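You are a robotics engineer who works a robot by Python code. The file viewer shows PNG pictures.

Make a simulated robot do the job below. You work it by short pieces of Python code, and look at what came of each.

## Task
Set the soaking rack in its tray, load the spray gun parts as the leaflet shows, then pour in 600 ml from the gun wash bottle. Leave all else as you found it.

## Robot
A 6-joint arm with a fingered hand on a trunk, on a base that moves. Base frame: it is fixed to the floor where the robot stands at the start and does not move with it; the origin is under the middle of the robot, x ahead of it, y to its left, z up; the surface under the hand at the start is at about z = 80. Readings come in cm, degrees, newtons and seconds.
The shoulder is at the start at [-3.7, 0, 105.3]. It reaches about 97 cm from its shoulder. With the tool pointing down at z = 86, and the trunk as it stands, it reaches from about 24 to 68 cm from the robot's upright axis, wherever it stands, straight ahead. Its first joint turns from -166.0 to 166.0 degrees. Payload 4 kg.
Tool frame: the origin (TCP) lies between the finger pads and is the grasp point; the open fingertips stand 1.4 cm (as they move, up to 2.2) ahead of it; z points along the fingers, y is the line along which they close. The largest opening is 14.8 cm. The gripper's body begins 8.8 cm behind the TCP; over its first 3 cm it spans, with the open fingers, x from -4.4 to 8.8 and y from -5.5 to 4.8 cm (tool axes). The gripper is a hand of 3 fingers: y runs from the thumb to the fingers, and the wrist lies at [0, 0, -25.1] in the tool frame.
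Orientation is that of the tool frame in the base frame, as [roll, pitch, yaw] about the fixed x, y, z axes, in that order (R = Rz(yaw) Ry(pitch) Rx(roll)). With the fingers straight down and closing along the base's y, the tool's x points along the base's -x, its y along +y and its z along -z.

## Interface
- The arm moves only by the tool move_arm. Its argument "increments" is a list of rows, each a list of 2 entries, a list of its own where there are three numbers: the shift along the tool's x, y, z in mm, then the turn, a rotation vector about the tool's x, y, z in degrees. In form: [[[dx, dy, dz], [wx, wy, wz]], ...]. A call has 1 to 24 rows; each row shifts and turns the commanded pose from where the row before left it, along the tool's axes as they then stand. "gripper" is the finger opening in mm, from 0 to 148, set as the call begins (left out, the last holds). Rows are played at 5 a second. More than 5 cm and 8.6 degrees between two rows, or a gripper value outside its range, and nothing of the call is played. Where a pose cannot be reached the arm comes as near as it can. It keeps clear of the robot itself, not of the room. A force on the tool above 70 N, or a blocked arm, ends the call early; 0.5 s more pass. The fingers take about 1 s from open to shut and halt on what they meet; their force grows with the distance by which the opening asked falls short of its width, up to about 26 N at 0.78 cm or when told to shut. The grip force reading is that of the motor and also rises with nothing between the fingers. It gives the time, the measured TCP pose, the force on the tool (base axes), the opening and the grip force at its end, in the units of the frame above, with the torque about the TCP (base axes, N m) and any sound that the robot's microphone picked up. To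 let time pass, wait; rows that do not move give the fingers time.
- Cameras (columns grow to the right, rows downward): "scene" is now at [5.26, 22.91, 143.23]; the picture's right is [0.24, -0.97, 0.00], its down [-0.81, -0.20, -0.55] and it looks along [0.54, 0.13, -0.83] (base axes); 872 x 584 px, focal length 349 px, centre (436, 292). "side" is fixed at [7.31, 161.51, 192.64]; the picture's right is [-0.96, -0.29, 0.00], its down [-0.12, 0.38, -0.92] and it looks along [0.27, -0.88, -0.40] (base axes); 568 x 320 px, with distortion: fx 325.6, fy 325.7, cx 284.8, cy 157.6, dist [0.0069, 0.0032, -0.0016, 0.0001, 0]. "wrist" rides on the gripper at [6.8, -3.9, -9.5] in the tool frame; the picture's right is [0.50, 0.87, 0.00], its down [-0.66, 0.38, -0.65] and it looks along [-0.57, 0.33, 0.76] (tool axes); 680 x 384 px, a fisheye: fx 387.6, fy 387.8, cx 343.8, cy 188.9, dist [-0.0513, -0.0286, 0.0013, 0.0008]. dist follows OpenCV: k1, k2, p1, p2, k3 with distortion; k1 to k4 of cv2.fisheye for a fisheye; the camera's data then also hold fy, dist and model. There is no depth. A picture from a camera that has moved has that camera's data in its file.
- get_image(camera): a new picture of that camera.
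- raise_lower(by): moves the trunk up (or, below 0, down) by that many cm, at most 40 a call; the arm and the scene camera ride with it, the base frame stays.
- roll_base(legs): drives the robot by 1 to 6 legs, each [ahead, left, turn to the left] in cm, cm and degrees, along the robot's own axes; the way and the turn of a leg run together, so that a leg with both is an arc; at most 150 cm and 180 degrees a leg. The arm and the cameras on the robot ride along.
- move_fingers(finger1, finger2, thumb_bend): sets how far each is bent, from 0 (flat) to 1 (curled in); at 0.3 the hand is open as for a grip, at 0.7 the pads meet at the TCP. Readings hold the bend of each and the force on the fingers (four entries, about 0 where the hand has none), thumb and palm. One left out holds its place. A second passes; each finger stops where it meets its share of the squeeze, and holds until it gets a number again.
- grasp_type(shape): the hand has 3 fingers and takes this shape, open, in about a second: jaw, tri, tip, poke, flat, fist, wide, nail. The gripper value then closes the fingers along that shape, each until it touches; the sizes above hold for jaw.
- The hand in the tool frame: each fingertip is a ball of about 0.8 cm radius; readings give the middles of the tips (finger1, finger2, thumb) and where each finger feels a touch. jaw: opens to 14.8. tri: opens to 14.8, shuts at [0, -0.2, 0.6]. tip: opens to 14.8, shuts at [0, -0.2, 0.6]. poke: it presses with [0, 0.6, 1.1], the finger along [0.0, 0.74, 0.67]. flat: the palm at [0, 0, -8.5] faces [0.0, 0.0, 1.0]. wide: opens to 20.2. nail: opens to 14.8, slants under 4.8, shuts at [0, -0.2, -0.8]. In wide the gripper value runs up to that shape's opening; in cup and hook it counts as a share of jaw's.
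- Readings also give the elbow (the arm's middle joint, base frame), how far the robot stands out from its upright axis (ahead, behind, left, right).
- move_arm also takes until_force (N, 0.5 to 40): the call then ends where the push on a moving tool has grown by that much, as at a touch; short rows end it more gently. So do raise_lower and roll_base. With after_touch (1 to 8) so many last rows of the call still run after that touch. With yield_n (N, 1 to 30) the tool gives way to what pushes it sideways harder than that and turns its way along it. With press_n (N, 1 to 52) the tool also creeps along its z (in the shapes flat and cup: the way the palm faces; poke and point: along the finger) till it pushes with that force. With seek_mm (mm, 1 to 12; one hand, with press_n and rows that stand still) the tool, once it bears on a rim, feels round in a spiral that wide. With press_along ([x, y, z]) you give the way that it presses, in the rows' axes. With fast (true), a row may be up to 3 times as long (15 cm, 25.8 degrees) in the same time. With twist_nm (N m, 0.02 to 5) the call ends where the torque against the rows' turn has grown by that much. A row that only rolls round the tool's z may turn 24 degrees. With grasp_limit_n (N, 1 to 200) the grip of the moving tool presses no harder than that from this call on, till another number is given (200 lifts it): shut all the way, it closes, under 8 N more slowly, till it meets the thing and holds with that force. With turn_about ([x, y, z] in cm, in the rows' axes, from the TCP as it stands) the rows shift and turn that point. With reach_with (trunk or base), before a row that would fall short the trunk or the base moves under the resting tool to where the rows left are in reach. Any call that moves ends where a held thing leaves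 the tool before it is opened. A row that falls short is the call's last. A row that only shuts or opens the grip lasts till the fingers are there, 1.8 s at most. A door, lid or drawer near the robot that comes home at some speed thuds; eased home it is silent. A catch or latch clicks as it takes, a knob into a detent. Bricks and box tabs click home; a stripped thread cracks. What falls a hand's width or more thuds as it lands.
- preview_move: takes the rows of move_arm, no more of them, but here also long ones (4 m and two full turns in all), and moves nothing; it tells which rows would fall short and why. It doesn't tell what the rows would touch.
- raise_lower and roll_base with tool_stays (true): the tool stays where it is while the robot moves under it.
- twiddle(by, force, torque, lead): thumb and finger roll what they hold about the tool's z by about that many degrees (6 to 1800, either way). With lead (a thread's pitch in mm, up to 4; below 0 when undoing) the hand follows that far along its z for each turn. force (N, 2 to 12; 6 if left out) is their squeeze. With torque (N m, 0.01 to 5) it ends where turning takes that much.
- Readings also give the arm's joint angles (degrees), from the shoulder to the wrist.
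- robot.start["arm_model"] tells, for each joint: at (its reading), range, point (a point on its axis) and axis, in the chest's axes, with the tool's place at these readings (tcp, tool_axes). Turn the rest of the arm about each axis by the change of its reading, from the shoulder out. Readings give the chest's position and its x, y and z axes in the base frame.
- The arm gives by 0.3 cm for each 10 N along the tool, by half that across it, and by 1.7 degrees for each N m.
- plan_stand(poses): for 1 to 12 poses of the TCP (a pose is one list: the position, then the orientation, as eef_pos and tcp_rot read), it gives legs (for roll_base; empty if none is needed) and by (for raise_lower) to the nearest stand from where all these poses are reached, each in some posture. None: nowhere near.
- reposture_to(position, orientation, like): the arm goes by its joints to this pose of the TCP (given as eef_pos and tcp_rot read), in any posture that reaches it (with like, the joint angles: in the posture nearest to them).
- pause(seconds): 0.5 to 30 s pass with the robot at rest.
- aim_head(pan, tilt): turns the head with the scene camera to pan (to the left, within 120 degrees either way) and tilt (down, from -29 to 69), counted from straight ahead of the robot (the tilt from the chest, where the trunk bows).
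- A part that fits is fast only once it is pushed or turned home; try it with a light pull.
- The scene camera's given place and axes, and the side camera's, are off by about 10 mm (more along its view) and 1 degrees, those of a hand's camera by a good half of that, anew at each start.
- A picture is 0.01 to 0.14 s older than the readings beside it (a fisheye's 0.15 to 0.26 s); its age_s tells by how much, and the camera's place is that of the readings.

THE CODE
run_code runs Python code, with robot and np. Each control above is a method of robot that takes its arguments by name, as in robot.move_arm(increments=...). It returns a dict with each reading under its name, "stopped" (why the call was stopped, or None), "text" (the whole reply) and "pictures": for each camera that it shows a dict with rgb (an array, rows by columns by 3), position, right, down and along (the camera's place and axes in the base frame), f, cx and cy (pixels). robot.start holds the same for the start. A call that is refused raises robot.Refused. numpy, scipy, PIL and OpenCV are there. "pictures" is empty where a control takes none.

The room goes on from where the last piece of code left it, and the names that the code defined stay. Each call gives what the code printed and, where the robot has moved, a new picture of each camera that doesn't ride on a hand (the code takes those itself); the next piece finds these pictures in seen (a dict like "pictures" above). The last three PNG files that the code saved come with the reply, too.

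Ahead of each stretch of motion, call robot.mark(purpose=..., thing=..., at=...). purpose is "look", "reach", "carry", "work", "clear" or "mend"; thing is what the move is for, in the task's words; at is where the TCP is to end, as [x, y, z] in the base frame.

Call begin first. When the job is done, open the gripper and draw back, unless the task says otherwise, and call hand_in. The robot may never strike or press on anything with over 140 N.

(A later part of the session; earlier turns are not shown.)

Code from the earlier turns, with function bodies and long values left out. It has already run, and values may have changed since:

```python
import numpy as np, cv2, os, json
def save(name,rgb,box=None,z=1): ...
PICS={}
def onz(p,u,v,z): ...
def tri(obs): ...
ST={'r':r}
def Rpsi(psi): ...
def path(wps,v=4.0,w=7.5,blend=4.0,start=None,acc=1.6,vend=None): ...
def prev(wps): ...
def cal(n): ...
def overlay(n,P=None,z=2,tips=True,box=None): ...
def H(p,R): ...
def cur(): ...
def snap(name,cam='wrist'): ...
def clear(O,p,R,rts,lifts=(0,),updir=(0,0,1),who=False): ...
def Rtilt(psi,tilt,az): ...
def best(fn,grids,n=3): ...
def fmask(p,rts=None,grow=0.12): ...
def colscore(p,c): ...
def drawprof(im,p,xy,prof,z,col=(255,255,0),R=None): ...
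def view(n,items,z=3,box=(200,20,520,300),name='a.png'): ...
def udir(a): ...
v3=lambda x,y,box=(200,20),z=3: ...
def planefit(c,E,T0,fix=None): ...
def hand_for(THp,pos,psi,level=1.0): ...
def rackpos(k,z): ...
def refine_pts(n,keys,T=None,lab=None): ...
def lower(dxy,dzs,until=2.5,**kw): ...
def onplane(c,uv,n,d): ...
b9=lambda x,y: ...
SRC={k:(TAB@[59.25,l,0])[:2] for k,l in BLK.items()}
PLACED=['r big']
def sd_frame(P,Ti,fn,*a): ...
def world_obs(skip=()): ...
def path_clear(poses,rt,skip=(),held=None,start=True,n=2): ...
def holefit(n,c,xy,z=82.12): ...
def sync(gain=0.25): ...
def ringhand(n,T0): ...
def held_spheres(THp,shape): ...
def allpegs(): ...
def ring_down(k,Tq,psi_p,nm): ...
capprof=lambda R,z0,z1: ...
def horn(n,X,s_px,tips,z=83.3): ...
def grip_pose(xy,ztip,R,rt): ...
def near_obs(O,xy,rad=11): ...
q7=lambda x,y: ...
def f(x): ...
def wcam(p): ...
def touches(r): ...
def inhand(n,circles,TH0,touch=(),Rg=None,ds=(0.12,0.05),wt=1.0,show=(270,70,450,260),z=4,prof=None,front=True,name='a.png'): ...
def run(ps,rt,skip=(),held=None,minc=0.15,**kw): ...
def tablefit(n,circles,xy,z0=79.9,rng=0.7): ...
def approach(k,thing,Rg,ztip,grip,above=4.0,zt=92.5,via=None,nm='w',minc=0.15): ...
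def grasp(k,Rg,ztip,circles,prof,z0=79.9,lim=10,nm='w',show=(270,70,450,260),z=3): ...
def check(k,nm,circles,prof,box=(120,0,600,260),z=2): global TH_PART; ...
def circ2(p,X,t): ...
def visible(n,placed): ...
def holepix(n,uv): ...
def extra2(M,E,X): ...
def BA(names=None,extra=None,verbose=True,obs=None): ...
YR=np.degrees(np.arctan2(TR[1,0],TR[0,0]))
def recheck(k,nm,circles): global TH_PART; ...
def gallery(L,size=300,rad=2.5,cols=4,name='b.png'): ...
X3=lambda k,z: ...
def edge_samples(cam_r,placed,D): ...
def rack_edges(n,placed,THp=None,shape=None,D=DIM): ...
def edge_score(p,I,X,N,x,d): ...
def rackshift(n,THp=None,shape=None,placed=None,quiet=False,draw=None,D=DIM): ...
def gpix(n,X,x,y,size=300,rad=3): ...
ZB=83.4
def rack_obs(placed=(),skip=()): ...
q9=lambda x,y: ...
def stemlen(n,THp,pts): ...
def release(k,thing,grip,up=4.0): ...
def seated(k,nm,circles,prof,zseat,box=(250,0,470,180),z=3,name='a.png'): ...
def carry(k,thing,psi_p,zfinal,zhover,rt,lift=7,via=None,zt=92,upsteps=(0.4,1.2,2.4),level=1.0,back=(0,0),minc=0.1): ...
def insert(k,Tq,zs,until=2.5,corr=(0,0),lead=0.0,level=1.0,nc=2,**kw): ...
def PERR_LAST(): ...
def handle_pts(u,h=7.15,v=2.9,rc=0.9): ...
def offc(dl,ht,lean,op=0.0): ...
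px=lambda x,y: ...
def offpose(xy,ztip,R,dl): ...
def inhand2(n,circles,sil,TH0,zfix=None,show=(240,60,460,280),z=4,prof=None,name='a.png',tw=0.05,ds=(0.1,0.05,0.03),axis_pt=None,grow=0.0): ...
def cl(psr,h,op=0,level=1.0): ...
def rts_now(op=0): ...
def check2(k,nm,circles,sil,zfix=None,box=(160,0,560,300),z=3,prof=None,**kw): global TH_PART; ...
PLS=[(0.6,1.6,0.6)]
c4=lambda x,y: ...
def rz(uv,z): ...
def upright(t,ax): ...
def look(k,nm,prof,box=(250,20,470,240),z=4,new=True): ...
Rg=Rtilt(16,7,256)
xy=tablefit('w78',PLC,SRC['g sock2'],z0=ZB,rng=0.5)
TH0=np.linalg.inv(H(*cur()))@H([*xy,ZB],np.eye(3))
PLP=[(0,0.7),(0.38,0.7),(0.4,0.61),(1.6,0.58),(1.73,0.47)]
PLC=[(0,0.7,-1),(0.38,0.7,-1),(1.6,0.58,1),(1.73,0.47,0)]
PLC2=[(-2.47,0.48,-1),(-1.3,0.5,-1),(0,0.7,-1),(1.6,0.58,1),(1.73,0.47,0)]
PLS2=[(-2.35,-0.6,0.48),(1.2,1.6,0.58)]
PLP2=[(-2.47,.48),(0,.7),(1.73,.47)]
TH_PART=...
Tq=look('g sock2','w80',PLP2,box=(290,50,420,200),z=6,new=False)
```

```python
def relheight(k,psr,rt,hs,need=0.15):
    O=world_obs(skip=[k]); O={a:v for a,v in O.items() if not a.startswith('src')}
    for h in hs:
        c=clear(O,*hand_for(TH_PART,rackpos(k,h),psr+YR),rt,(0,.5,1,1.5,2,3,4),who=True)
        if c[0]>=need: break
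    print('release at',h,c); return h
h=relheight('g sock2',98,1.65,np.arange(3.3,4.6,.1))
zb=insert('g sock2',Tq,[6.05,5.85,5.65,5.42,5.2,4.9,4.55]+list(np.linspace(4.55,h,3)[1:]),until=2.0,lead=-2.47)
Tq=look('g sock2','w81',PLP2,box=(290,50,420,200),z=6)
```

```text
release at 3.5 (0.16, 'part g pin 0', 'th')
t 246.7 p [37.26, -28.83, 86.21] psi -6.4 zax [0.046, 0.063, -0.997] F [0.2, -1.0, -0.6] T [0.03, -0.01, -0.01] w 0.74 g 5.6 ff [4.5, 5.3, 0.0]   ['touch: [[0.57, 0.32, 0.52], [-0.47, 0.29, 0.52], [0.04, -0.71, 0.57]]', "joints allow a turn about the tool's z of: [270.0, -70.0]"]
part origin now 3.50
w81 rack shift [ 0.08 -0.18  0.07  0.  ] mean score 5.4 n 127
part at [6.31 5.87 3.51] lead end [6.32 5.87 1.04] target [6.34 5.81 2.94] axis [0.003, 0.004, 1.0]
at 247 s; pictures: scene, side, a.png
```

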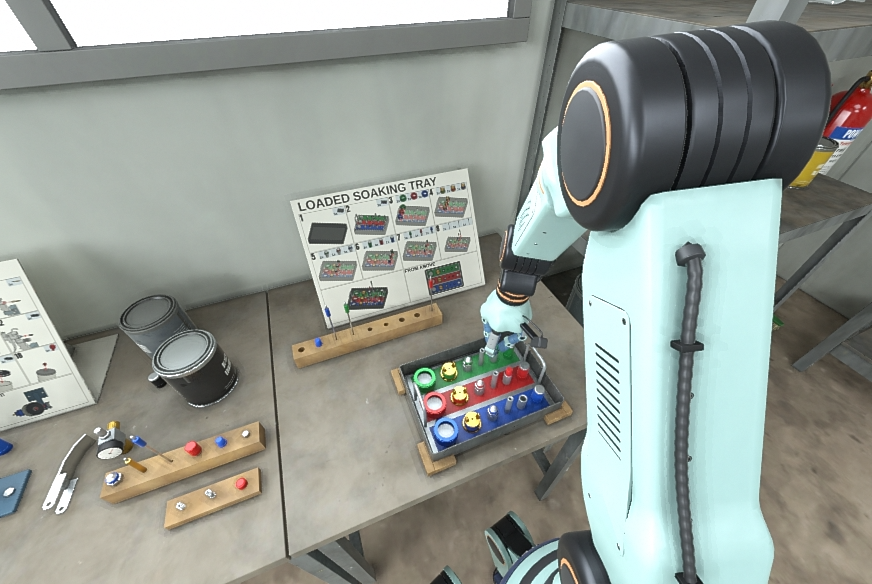

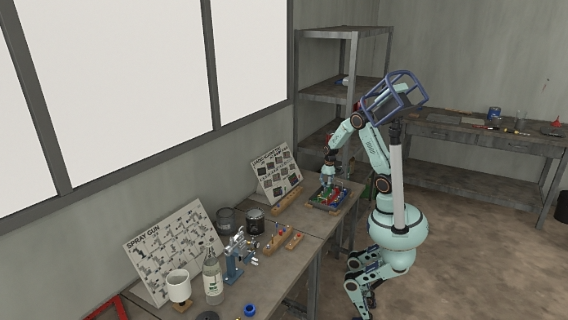

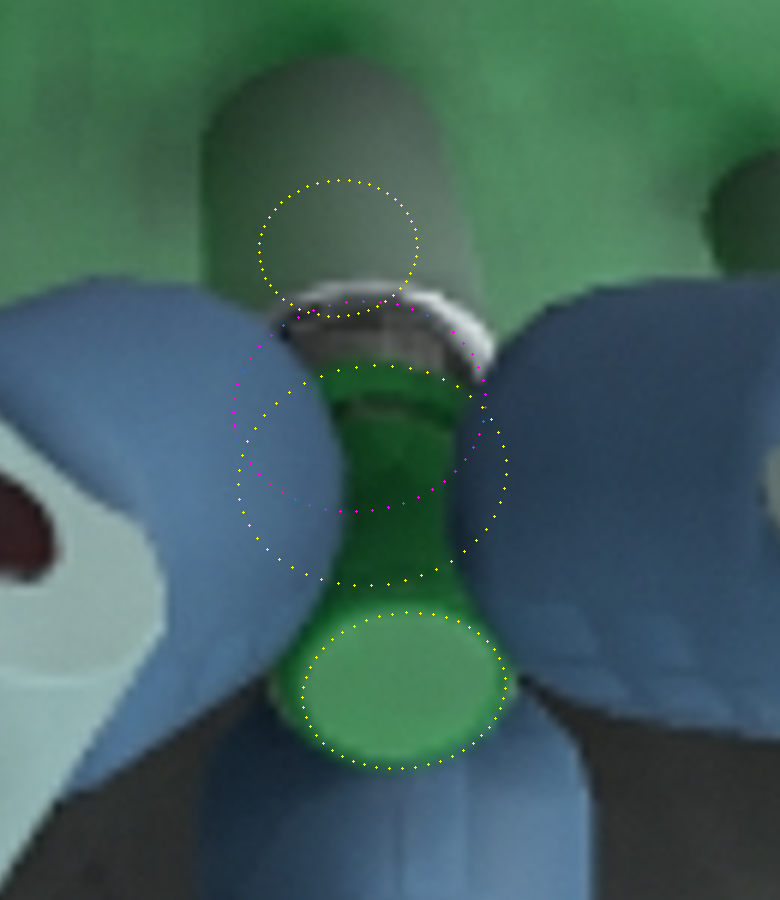

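```python
r=release('g sock2','green valve plug',17,up=3.5); PLACED.append('g sock2')
seated('g sock2','w82',PLC,PLP,2.94,box=(290,50,420,200),z=5,name='c.png')
Rg=Rtilt(-35,7,76); pg,_=grip_pose(SRC['b sock2'],84.72,Rg,2); p,R=cur()
robot.mark(purpose='reach',thing='blue valve plug',at=pg.tolist())
ps=path([(p+[0.5,1,2.5],R),([53,2.0,92],Rg),([pg[0]-.4,pg[1]+.8,91],Rg),(pg+[0,0,3],Rg)],vend=0.9,blend=[3,5,3])
r=run(ps,2.0,hold=2,minc=0.7,gripper=24); W=snap('w83')
xy=tablefit('w83',PLC,SRC['b sock2'],z0=ZB,rng=0.6)
view('w83',[(np.array([*xy,ZB]),PLP,(255,255,0),np.eye(3))],box=(280,40,420,180),z=5)
overlay('w83',{k+str(z):[*SRC[k],z] for z in (83.4,87,90.85,93.3,94.1) for k in ('g tube','b tube')},tips=False).save('b.png')
```

```text
t 249.3 p [37.27, -28.96, 89.57] psi -6.4 zax [0.046, 0.063, -0.997] F [-0.6, 1.1, 0.6] T [0.02, -0.01, -0.06] w 1.61 g 0.0 ff [0.0, 0.1, 0.0]   ['mean force: [-0.14, -0.18, 0.22]', "joints allow a turn about the tool's z of: [270.0, -70.0]"]
w82 rack shift [ 0.07 -0.07 -0.03  0.04] mean score 5.2 n 141
found at [ 37.31 -28.89] moved [0.11 0.02] score 6.0
rows 15 clear [(1.3, 'src b tube 1', 'f2'), (1.44, 'src b tube 2', 'f2')]
t 252.8 p [61.22, 1.04, 88.25] psi -34.5 zax [-0.028, -0.119, -0.992] F [0.4, 0.5, -0.1] T [0.01, 0.02, 0.02] w 2.55 g 0.2 ff [0.0, 0.0, 0.0]   ['mean force: [0.17, -0.02, -0.33]', "joints allow a turn about the tool's z of: [180.0, -160.0]"]
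found at [61.19  1.1 ] moved [0.03 0.15] score 6.3
at 253 s; pictures: scene, side, c.png, a.png, b.png
```

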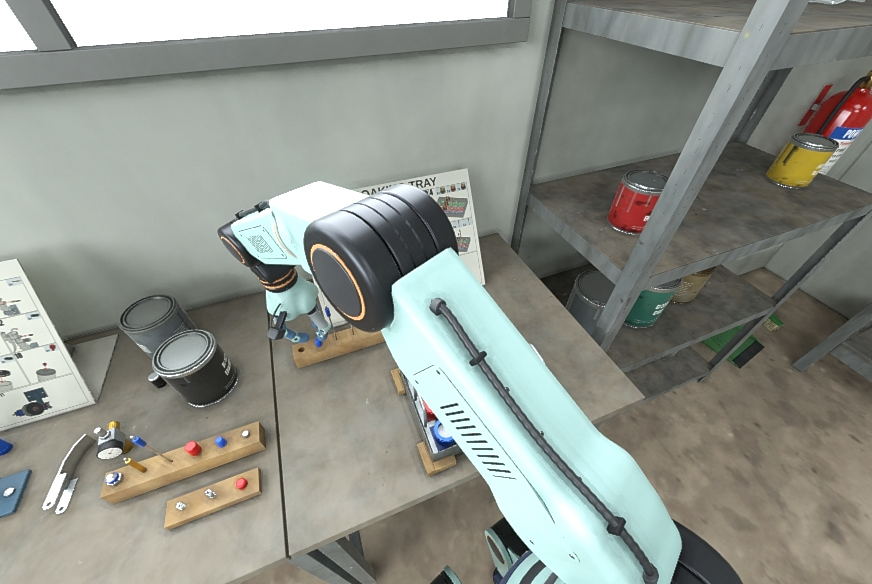

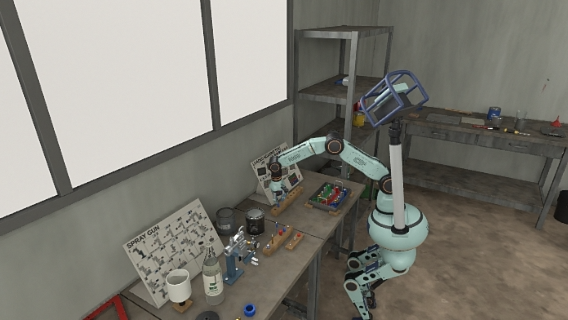

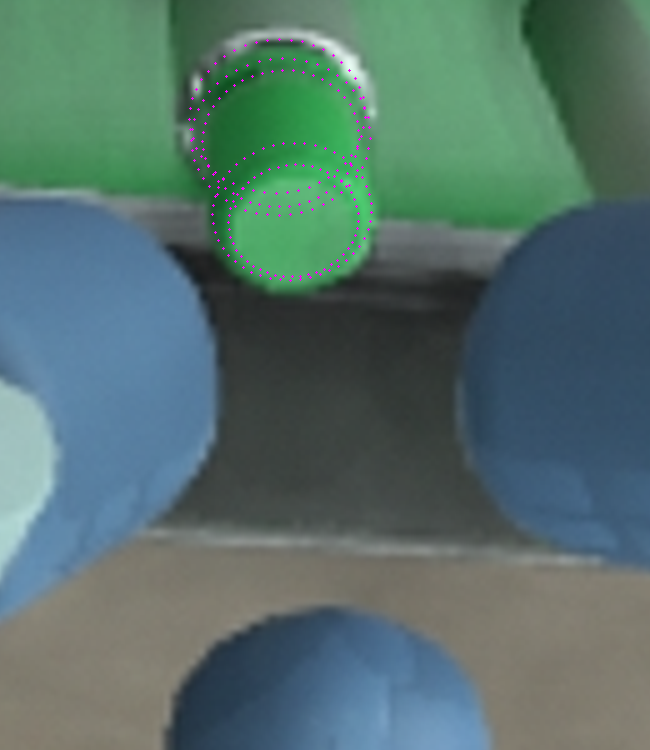

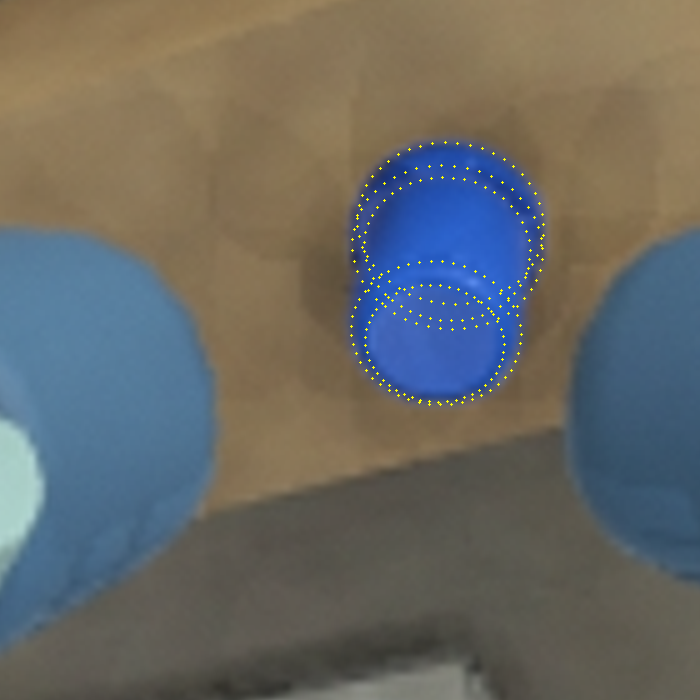

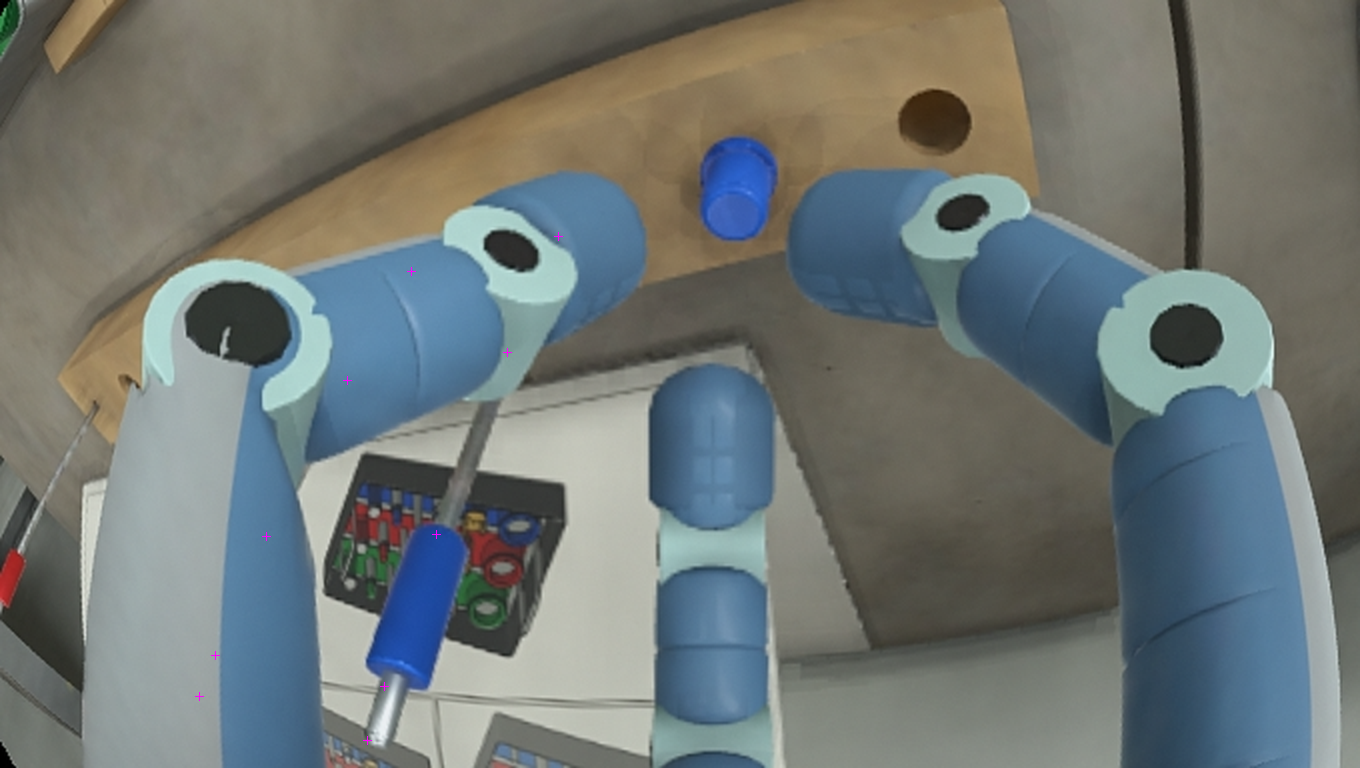

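```python
SRC['b sock2']=xy
TH_PART=grasp('b sock2',Rg,84.68,PLC,PLP,z0=ZB,lim=8,nm='w84',show=None)
TH0=np.linalg.inv(H(*cur()))@H([*xy,ZB],np.eye(3)); print(TH0[:3,3],TH0[:3,2],ST['r']['fingertips'])
assert min(ST['r']['finger forces'][i] for i in (0,1,4))>2
zf=TH0[2,3]-(cur()[0][2]-ST['r']['eef_pos'][2]); ax=TH0[:3,2]*[.7,.7,1]
TH_PART=upright([-ax[0]*1.2,-ax[1]*1.2-.03,zf],ax); print(TH_PART[:3,3])
sync(); r=carry('b sock2','blue valve plug',98+YR,3.6,6.2,1.2,lift=6,zt=92,upsteps=(0.3,0.9,1.8,2.8,3.8),back=(-3.0,1.2),via=[([51,-1,93],Rtilt(-28,6,85))],minc=0.5)
W=snap('w85'); TH_PART=inhand2('w85',PLC2,PLS2,TH_PART,zfix=zf,axis_pt=(np.array([0,0,.55]),3),show=(290,50,420,200),z=6,name='b.png')
Tq=look('b sock2','w85',PLP2,box=(290,50,420,200),z=6,new=False)
```

```text
t 253.9 p [61.14, 1.16, 85.18] psi -34.6 zax [-0.03, -0.12, -0.992] F [0.3, -0.1, 0.5] T [0.01, 0.0, -0.01] w 2.55 g 0.1 ff [0.0, 0.0, 0.0]   ["joints allow a turn about the tool's z of: [180.0, -160.0]"]
t 255.7 p [61.14, 1.16, 85.21] psi -34.5 zax [-0.026, -0.119, -0.993] F [-0.6, -0.3, -0.2] T [0.04, 0.03, 0.01] w 1.08 g 8.0 ff [6.2, 6.0, 0.0]   ['mean force: [-0.16, 0.12, -0.13]', 'touch: [[0.42, 0.26, 0.59], [-0.59, 0.28, 0.42], [-0.03, -0.53, 0.49]]', "joints allow a turn about the tool's z of: [180.0, -160.0]"]
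expected [0.12 0.1  1.77]
in hand: origin [0.06 0.03 1.73] axis [-0.07, -0.063, -0.996] changed 1.6 deg score 5.56 touch r [0.54, 0.65, 0.48]
[0.12 0.1  1.77] [-0.09 -0.08 -0.99] [[0.98, 0.53, 0.52], [-1.07, 0.59, 0.47], [0.07, -1.24, 0.52]]
[0.08 0.03 1.8 ]
[(1.34, 'src b tube 1', 'f2', np.float64(0.06)), (1.51, 'src b tube 2', 'f2', np.float64(0.06))]
rows 21 clear [(0.29, 'block', 'f1'), (0.85, 'src b tube 2', 'palm')]
t 260.4 p [25.91, -25.78, 89.02] psi -6.3 zax [0.023, -0.084, -0.996] F [0.7, 0.3, 0.6] T [0.0, 0.0, -0.02] w 1.09 g 7.7 ff [6.0, 6.0, 0.1]   ['mean force: [-0.01, -0.43, 0.12]', 'touch: [[0.55, 0.09, 0.64], [-0.6, 0.25, 0.48], [0.04, -0.58, 0.49]]', "joints allow a turn about the tool's z of: [260.0, -80.0]"]
w85 origin [ 0.05 -0.03  1.81] axis [-0.076, -0.024, -0.997] at fingers [-0.04 -0.06] scores [np.float64(6.45), np.float64(6.45), np.float64(6.45), np.float64(6.45)]
w85 rack shift [ 0.03  0.04 -0.05 -0.03] mean score 4.6 n 163
part at [ 6.27 -5.92  6.48] lead end [ 6.34 -5.97  4.01] target [ 6.34 -5.81  2.94] axis [0.026, 0.023, 0.999]
at 260 s; pictures: scene, side, b.png, a.png
```

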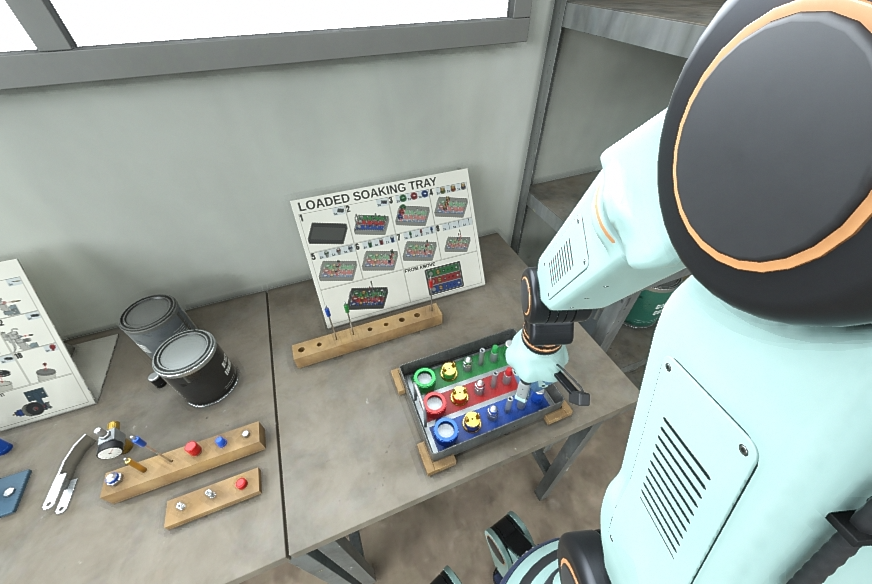

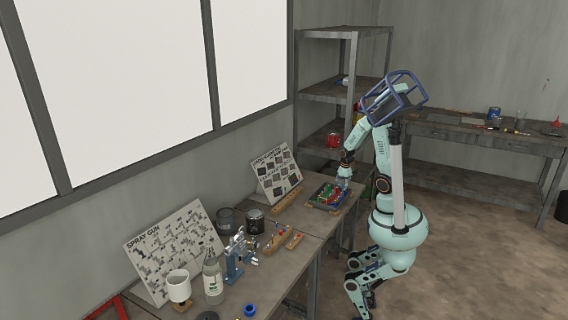

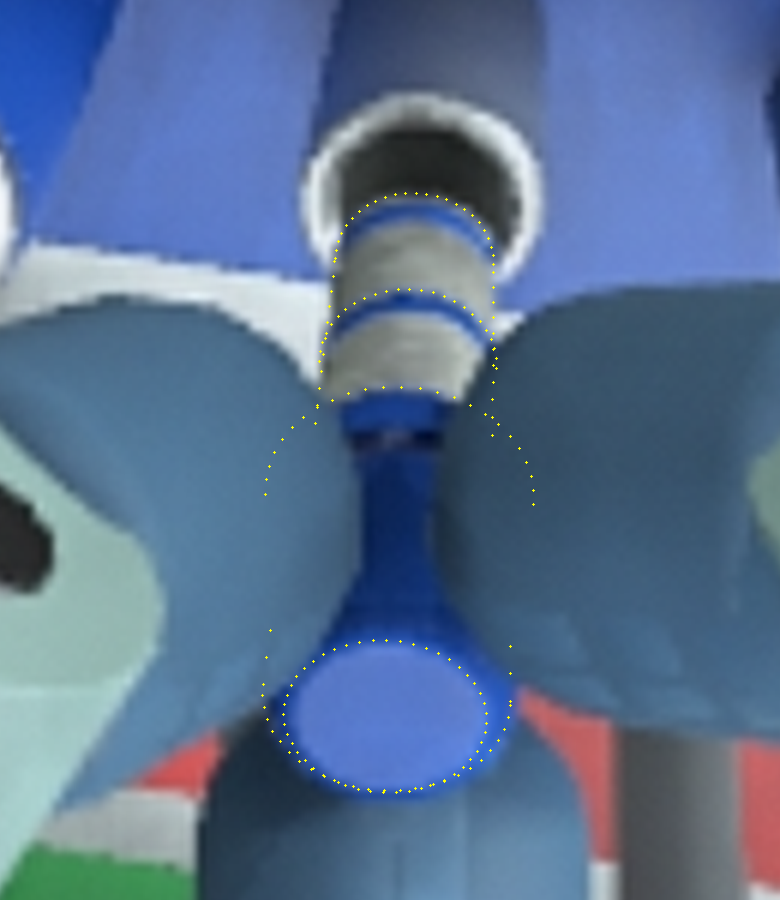

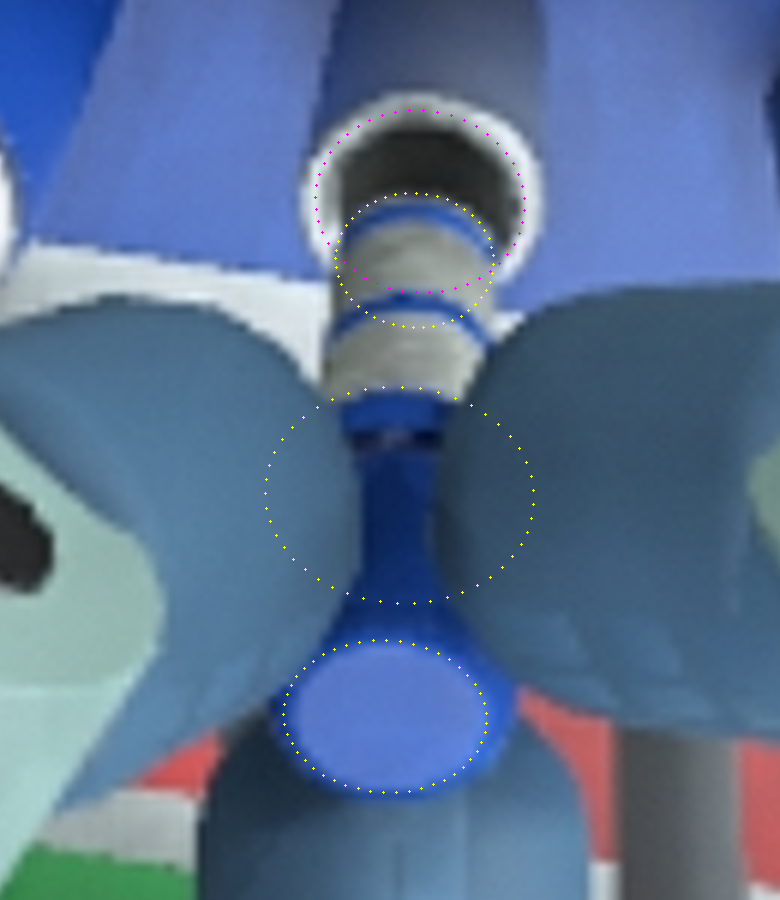

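```python
h=relheight('b sock2',98,1.65,np.arange(3.3,4.6,.1))
zb=insert('b sock2',Tq,[6.2,5.9,5.65,5.42,5.2,4.9,4.55]+list(np.linspace(4.55,h,3)[1:]),until=2.0,lead=-2.47)
Tq=look('b sock2','w86',PLP2,box=(290,50,420,200),z=5)
save('b.png',PICS['w86']['rgb'],box=(290,50,420,200),z=5)
```

```text
release at 3.3 (0.17, 'part b pin 0', 'th')
t 262.8 p [25.9, -26.0, 85.8] psi -6.4 zax [0.048, -0.061, -0.997] F [0.2, 0.3, 0.7] T [0.01, 0.02, 0.0] w 1.02 g 8.4 ff [6.4, 6.2, 0.0]   ['touch: [[0.51, 0.27, 0.57], [-0.57, 0.29, 0.48], [-0.04, -0.57, 0.46]]', "joints allow a turn about the tool's z of: [270.0, -70.0]"]
part origin now 3.30
w86 rack shift [-0.08 -0.1  -0.03 -0.02] mean score 4.6 n 153
part at [ 6.46 -5.82  3.15] lead end [ 6.45 -5.81  0.68] target [ 6.34 -5.81  2.94] axis [-0.001, -0.0, 1.0]
at 263 s; pictures: scene, side, a.png, b.png
```

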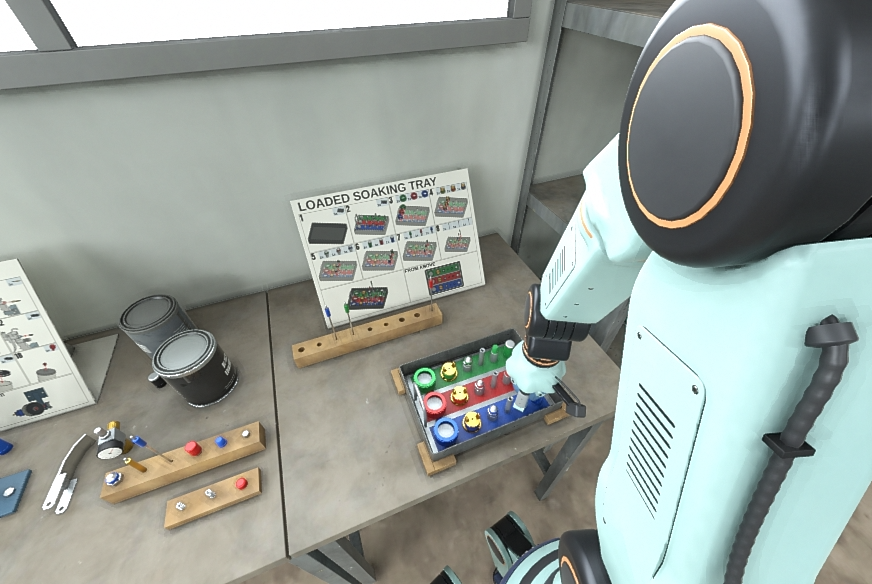

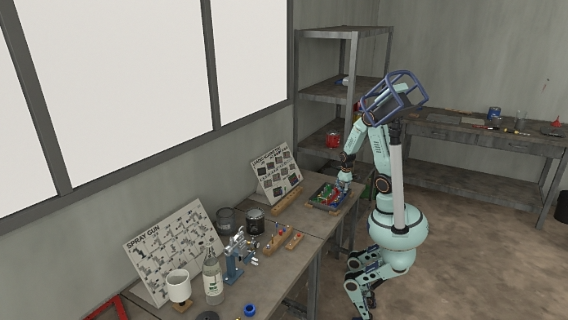

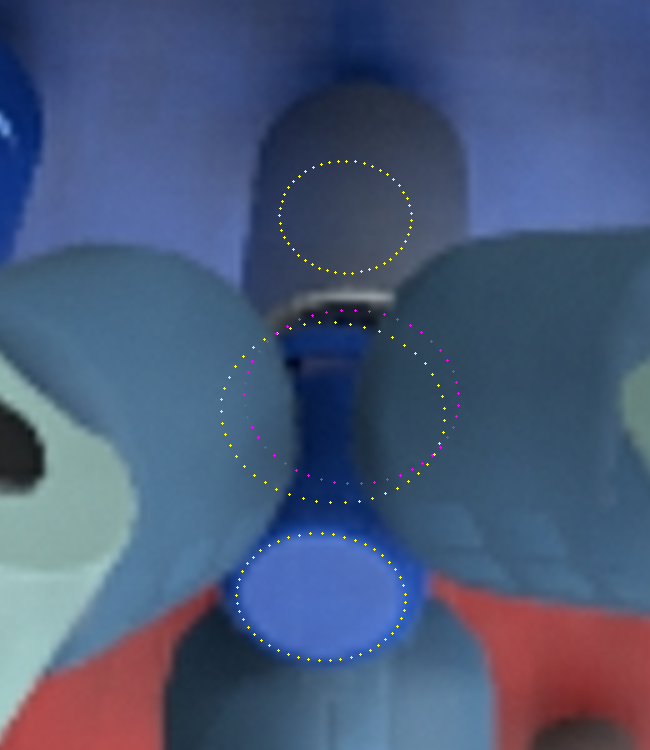

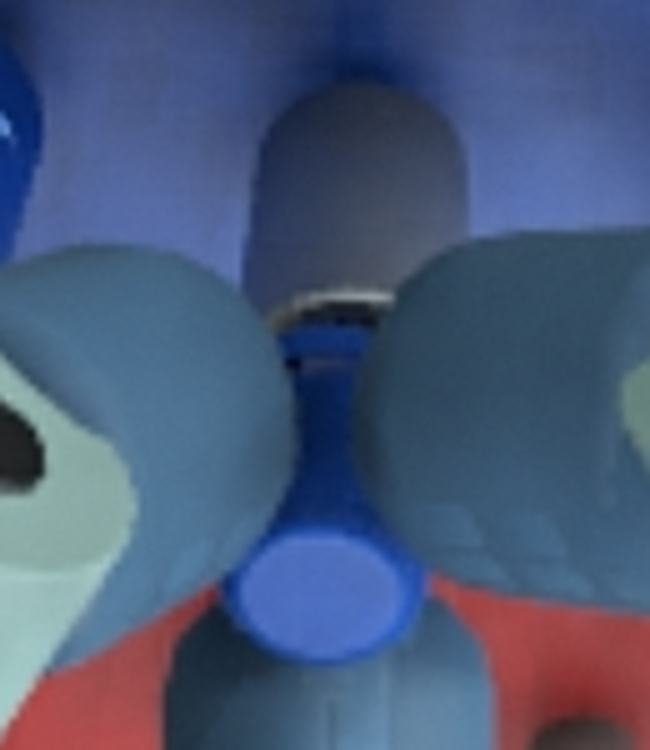

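```python
r=release('b sock2','blue valve plug',17,up=3.5); PLACED.append('b sock2')
seated('b sock2','w87',PLC,PLP,2.94,box=(290,50,420,200),z=5,name='c.png'); snap('s87','scene')
L=[(n,[*SRC['b tube'],92.5]) for n in ('w83','w84','w78','s87')]+[(n,[*SRC['g tube'],92.5]) for n in ('w78','w79','w72','s87')]+[(n,[*SRC['r tube'],92.5]) for n in ('w83','w46','w40','s87')]
gallery(L,size=300,rad=2.5)
```

```text
t 265.2 p [25.82, -25.86, 89.35] psi -6.5 zax [0.048, -0.064, -0.997] F [0.8, -0.1, 0.3] T [0.0, 0.01, 0.0] w 1.56 g 0.1 ff [0.0, 0.1, 0.0]   ['mean force: [0.0, 0.13, -0.04]', "joints allow a turn about the tool's z of: [260.0, -80.0]"]
w87 rack shift [ 0.   -0.18 -0.02 -0.08] mean score 4.4 n 165
found at [ 25.93 -26.07] moved [-0.02 -0.06] score 6.7
at 265 s; pictures: scene, side, c.png, b.png
```

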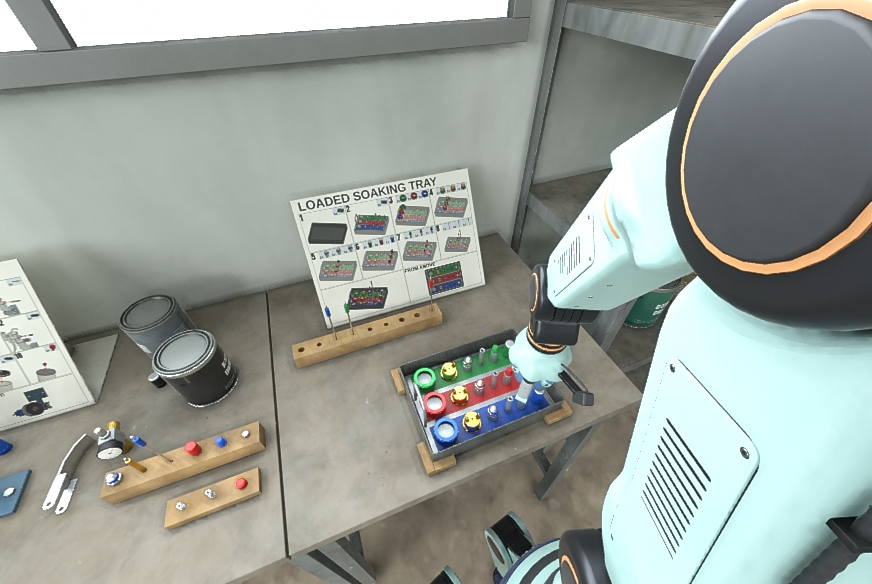

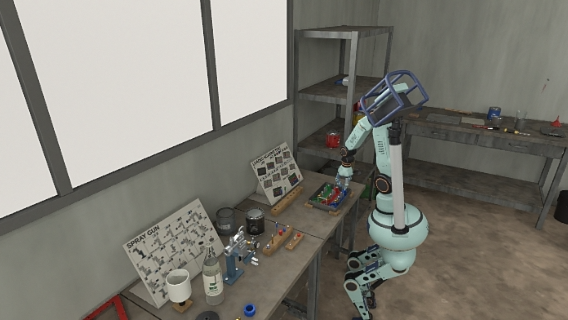

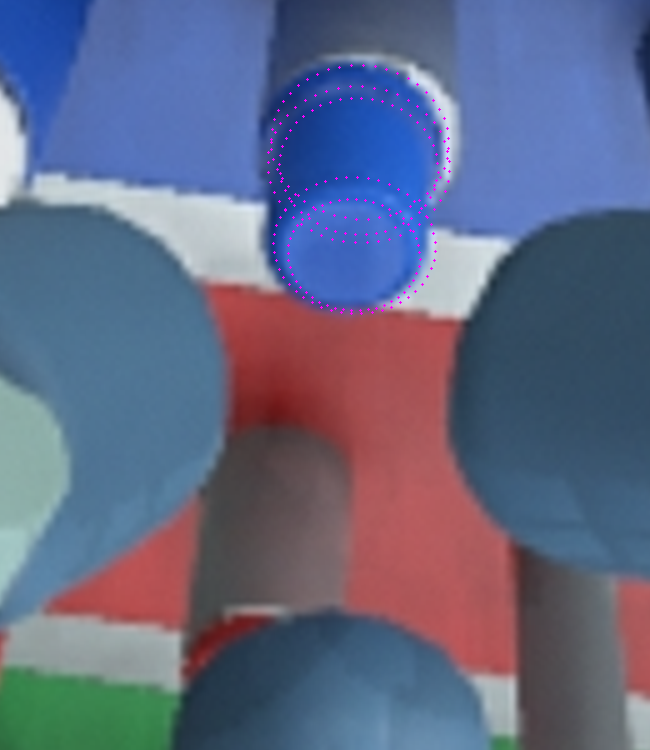

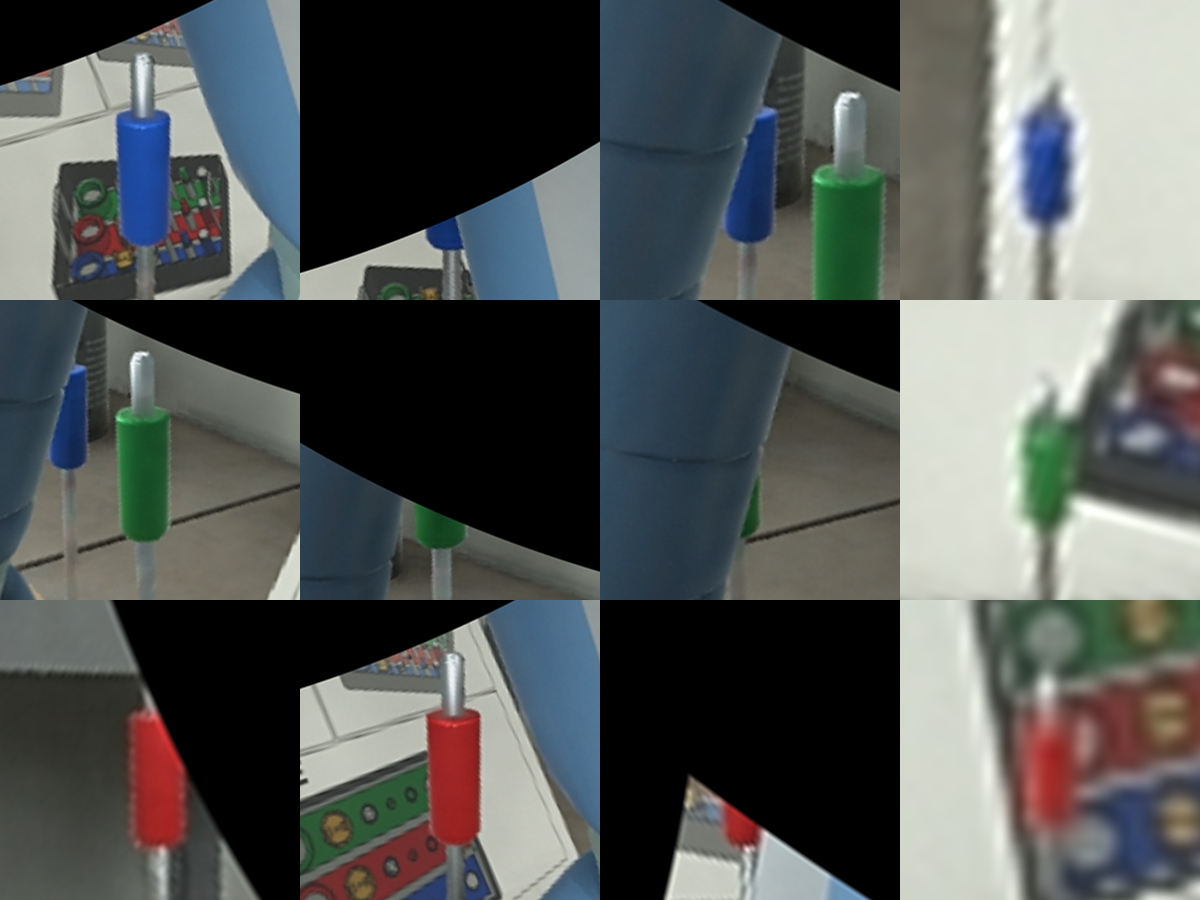

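```python
NH={}
def g_(i,x,y): return gpix(L[i][0],L[i][1],x,y,300,2.5)
for k,obs in {'b tube':[(0,144,178),(2,748,174),(3,1047,165)],'g tube':[(4,144,475),(7,1046,472)],'r tube':[(8,157,778),(9,454,777),(11,1051,770)]}.items():
    X,res=tri([g_(*o) for o in obs]); NH[k]=X; print(k,X,res)
Rg=Rpsi(-45)
for k in ('b tube',):
    O=world_obs(skip=[k]); O={a:b for a,b in O.items() if a.startswith('src') or a in('leaflet',)}
    print([(b[0],b[1][0]) for b in best(lambda psi:clear(O,*grip_pose(NH[k][:2],92.0,Rpsi(psi),2),[2.0]*3,(0,1,2,3,4,5,7),who=True),[range(-90,50,5)],4)])
for psi in (-45,-10,20):
    print(psi,prev([([60.4,-2.9,92.5],psi),([60.4,-2.9,100],psi),([40,-15,100],psi),(rackpos('b tube',19.3),psi),(rackpos('b tube',11.5),psi)])[:120])
```

```text
b tube [60.57 -2.86 92.04] [array([-0.8,  1.2]), array([-0.8,  0.1]), array([-0.1,  0.2])]
g tube [59.24 -6.46 92.04] [array([-0.,  0.]), array([0., 0.])]
r tube [ 55.16 -24.93  92.04] [array([0.2, 0.5]), array([-0.2,  0.5]), array([0.1, 0.2])]
[((1.86, 'src g tube 1', 'f2'), -50), ((1.74, 'src g tube 1', 'th'), -45), ((1.67, 'src g tube 1', 'f2'), -55), ((1.54, 'src g tube 1', 'th'), -40)]
-45 every row is in reach
fingertips at the last pose, as now bent (base frame): [[27.2, -21.5, 91.6], [27.9, -24.2, 91.5], 
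-10 every row is in reach
fingertips at the last pose, as now bent (base frame): [[26.2, -21.5, 91.6], [28.4, -23.3, 91.5], 
20 every row is in reach
fingertips at the last pose, as now bent (base frame): [[25.6, -22.0, 91.6], [28.3, -22.5, 91.5],
at 265 s; pictures: scene, side
```

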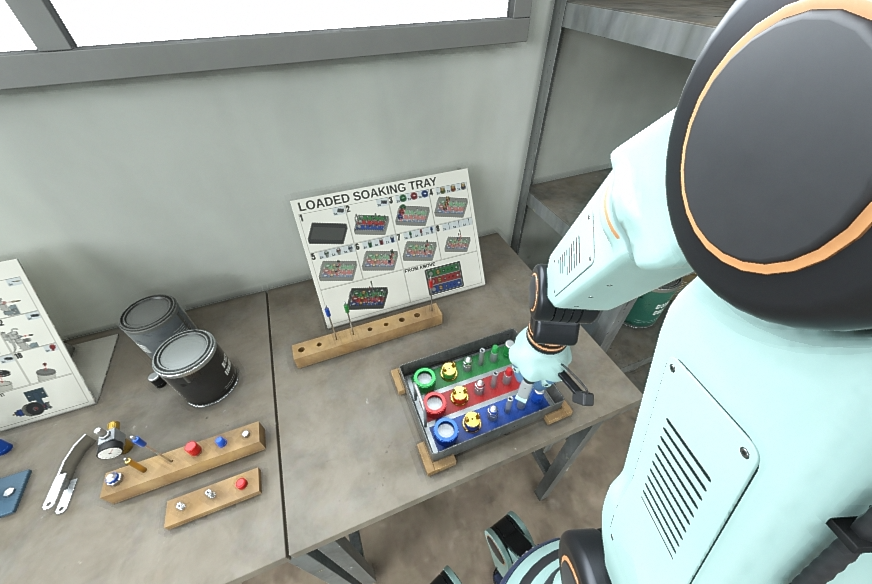

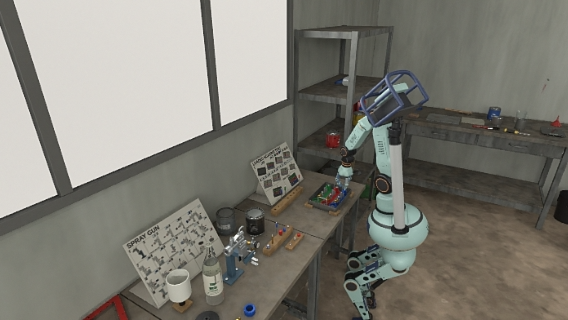

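```python
for k in NH: SRC[k]=NH[k][:2].copy()
NEC=[(-1.1,0.41,-1),(1.1,0.41,0),(2.1,0.13,0)]; NES=[(-1.0,1.0,0.42),(1.3,2.0,0.17)]; NEP=[(-1.1,.42),(1.1,.42),(2.1,.17)]
sync(); Rg=Rpsi(-48); pg,_=grip_pose(SRC['b tube'],92.0,Rg,2); p,R=cur()
robot.mark(purpose='reach',thing='blue needle',at=pg.tolist())
ps=path([(p+[0.8,.4,3.5],R),([pg[0]-2,pg[1]-.8,99.5],Rg),(pg+[0,0,3.2],Rg)],vend=0.9,blend=[3,3])
r=run(ps,2.0,hold=2,minc=0.7,gripper=24); W=snap('w88')
xy=tablefit('w88',NEC,SRC['b tube'],z0=92.04,rng=0.5)
view('w88',[(np.array([*xy,92.04]),NEP,(255,255,0),np.eye(3))],box=(280,0,420,180),z=5)
save('b.png',W['rgb'],z=2)
```

```text
rows 15 clear [(1.15, 'src b tube 2', 'f2'), (1.43, 'src b tube 1', 'f2')]
t 268.7 p [60.66, -3.07, 95.68] psi -48.2 zax [-0.001, 0.003, -1.0] F [0.3, -0.4, 0.0] T [-0.01, 0.01, 0.0] w 2.22 g 0.1 ff [0.0, 0.0, 0.1]   ['mean force: [-0.31, 0.42, 0.0]', "joints allow a turn about the tool's z of: [170.0, -160.0]"]
found at [60.28 -2.72] moved [-0.29  0.14] score 6.7
at 269 s; pictures: scene, side, a.png, b.png
```

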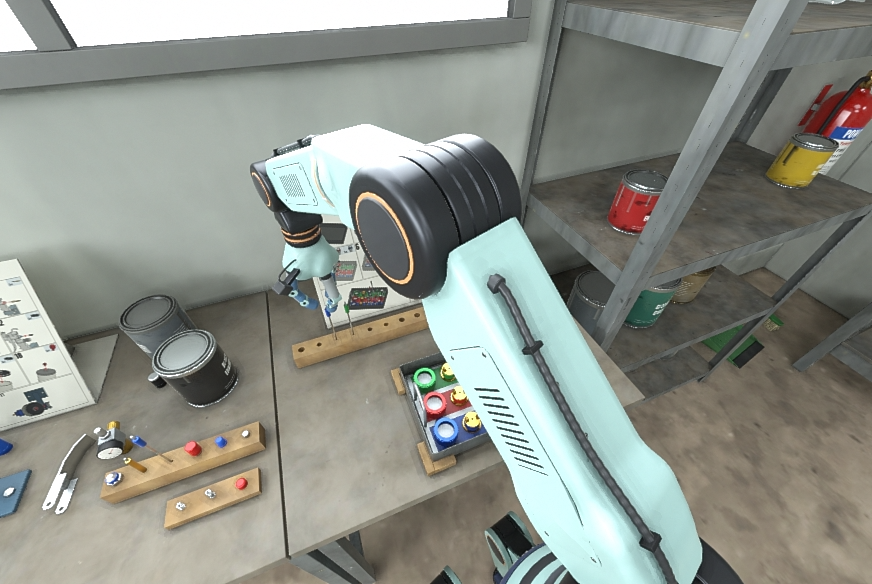

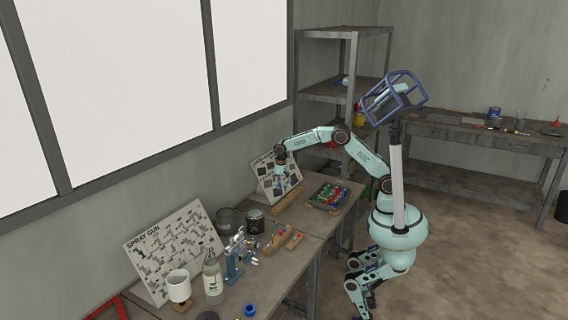

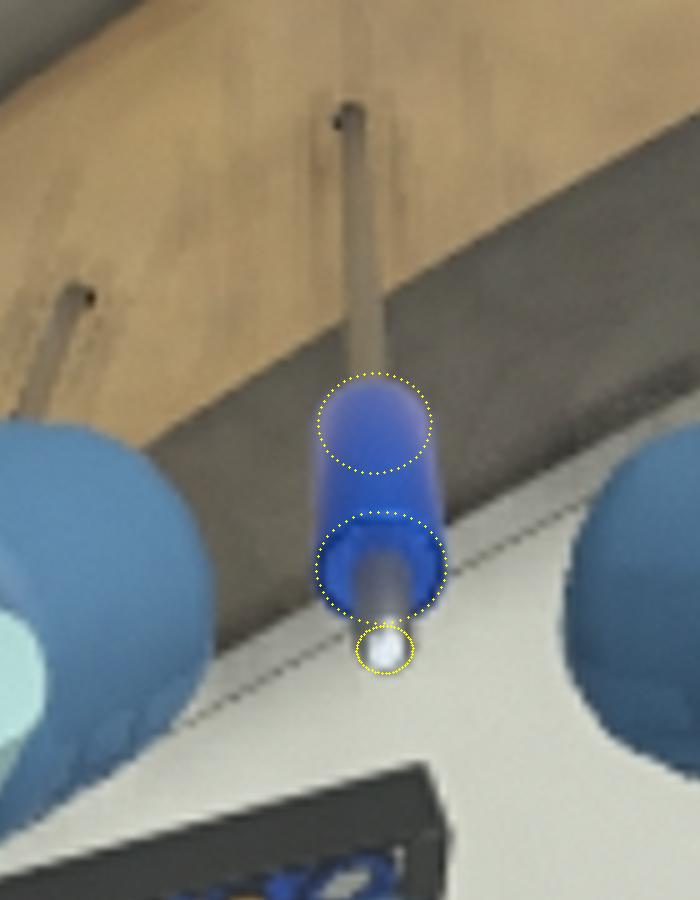

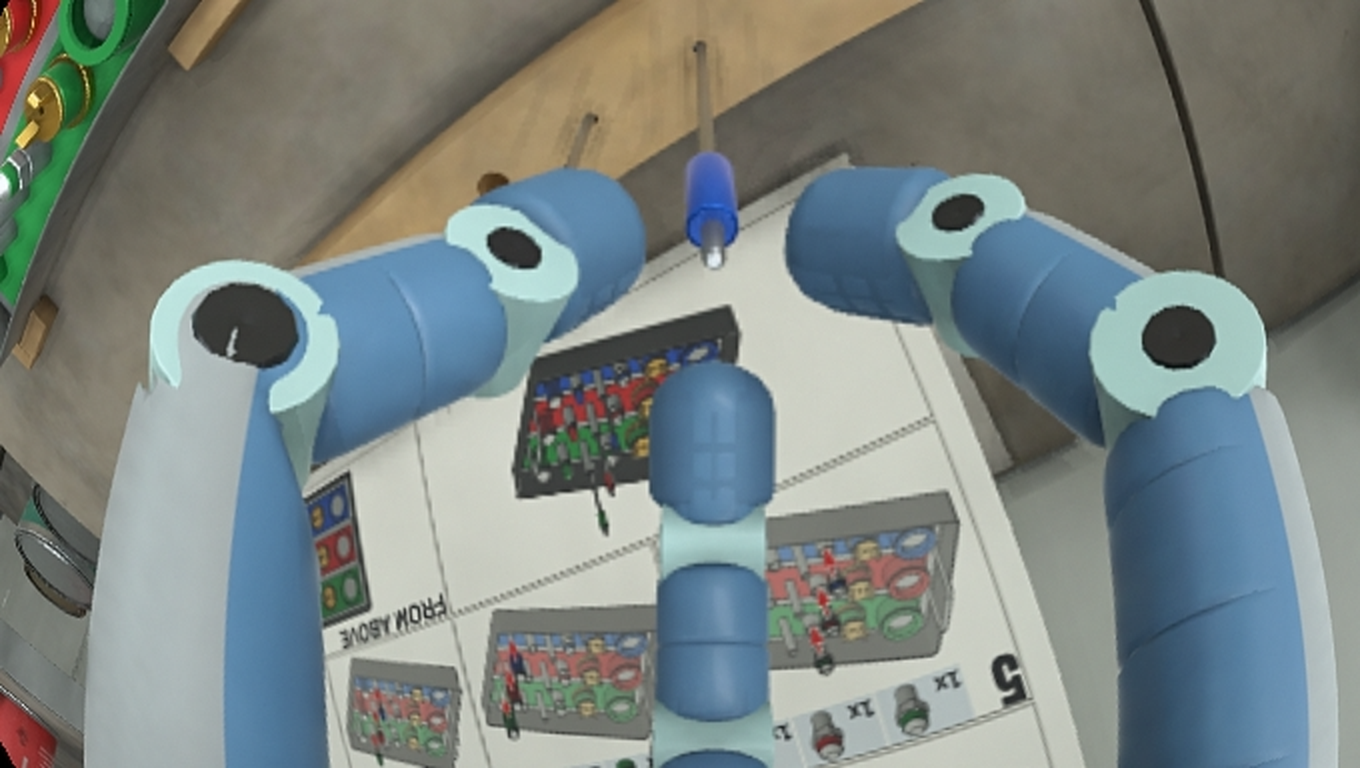

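```python
p=cal('w88'); c5=lambda x,y:(280+(x+.5)/5-.5,(y+.5)/5-.5)
print('raw',PICS['w88']['raw'][0],'cmd',cur()[0])
print('blue hole',onz(p,*c5(348,116),ZB),'green hole',onz(p,*c5(78,297),ZB))
print(tri([g_(0,143,60),(p,*c5(385,650))]),tri([g_(0,144,178),g_(2,748,174),(p,*c5(378,492))]))
for n in ('w83','w84','w78','w79','w72'):
    print(n,PICS[n]['raw'][0])
gallery([(n,[60.3,-2.8,83.4]) for n in ('w88','w43','w84','w79')]+[(n,[59.3,-6.4,83.4]) for n in ('w88','w43','w46','w79')],size=300,rad=1.5)
```

```text
raw [60.5  -2.97 95.71] cmd [60.57 -2.86 95.7 ]
blue hole [60.01 -2.62 83.4 ] green hole [59.16 -6.28 83.4 ]
(array([60.41, -2.72, 94.06]), [array([-3.3, -2. ]), array([2.9, 1. ])]) (array([60.47, -2.79, 92.01]), [array([-1.9, -1.9]), array([ 2. , -2.2]), array([2.5, 3.8])])
w83 [61.23  1.04 88.26]
w84 [61.19  1.04 85.12]
w78 [ 58.55 -10.22  88.16]
w79 [ 58.4  -10.2   85.21]
w72 [ 57.55 -13.72  88.66]
at 269 s; pictures: b.png
```

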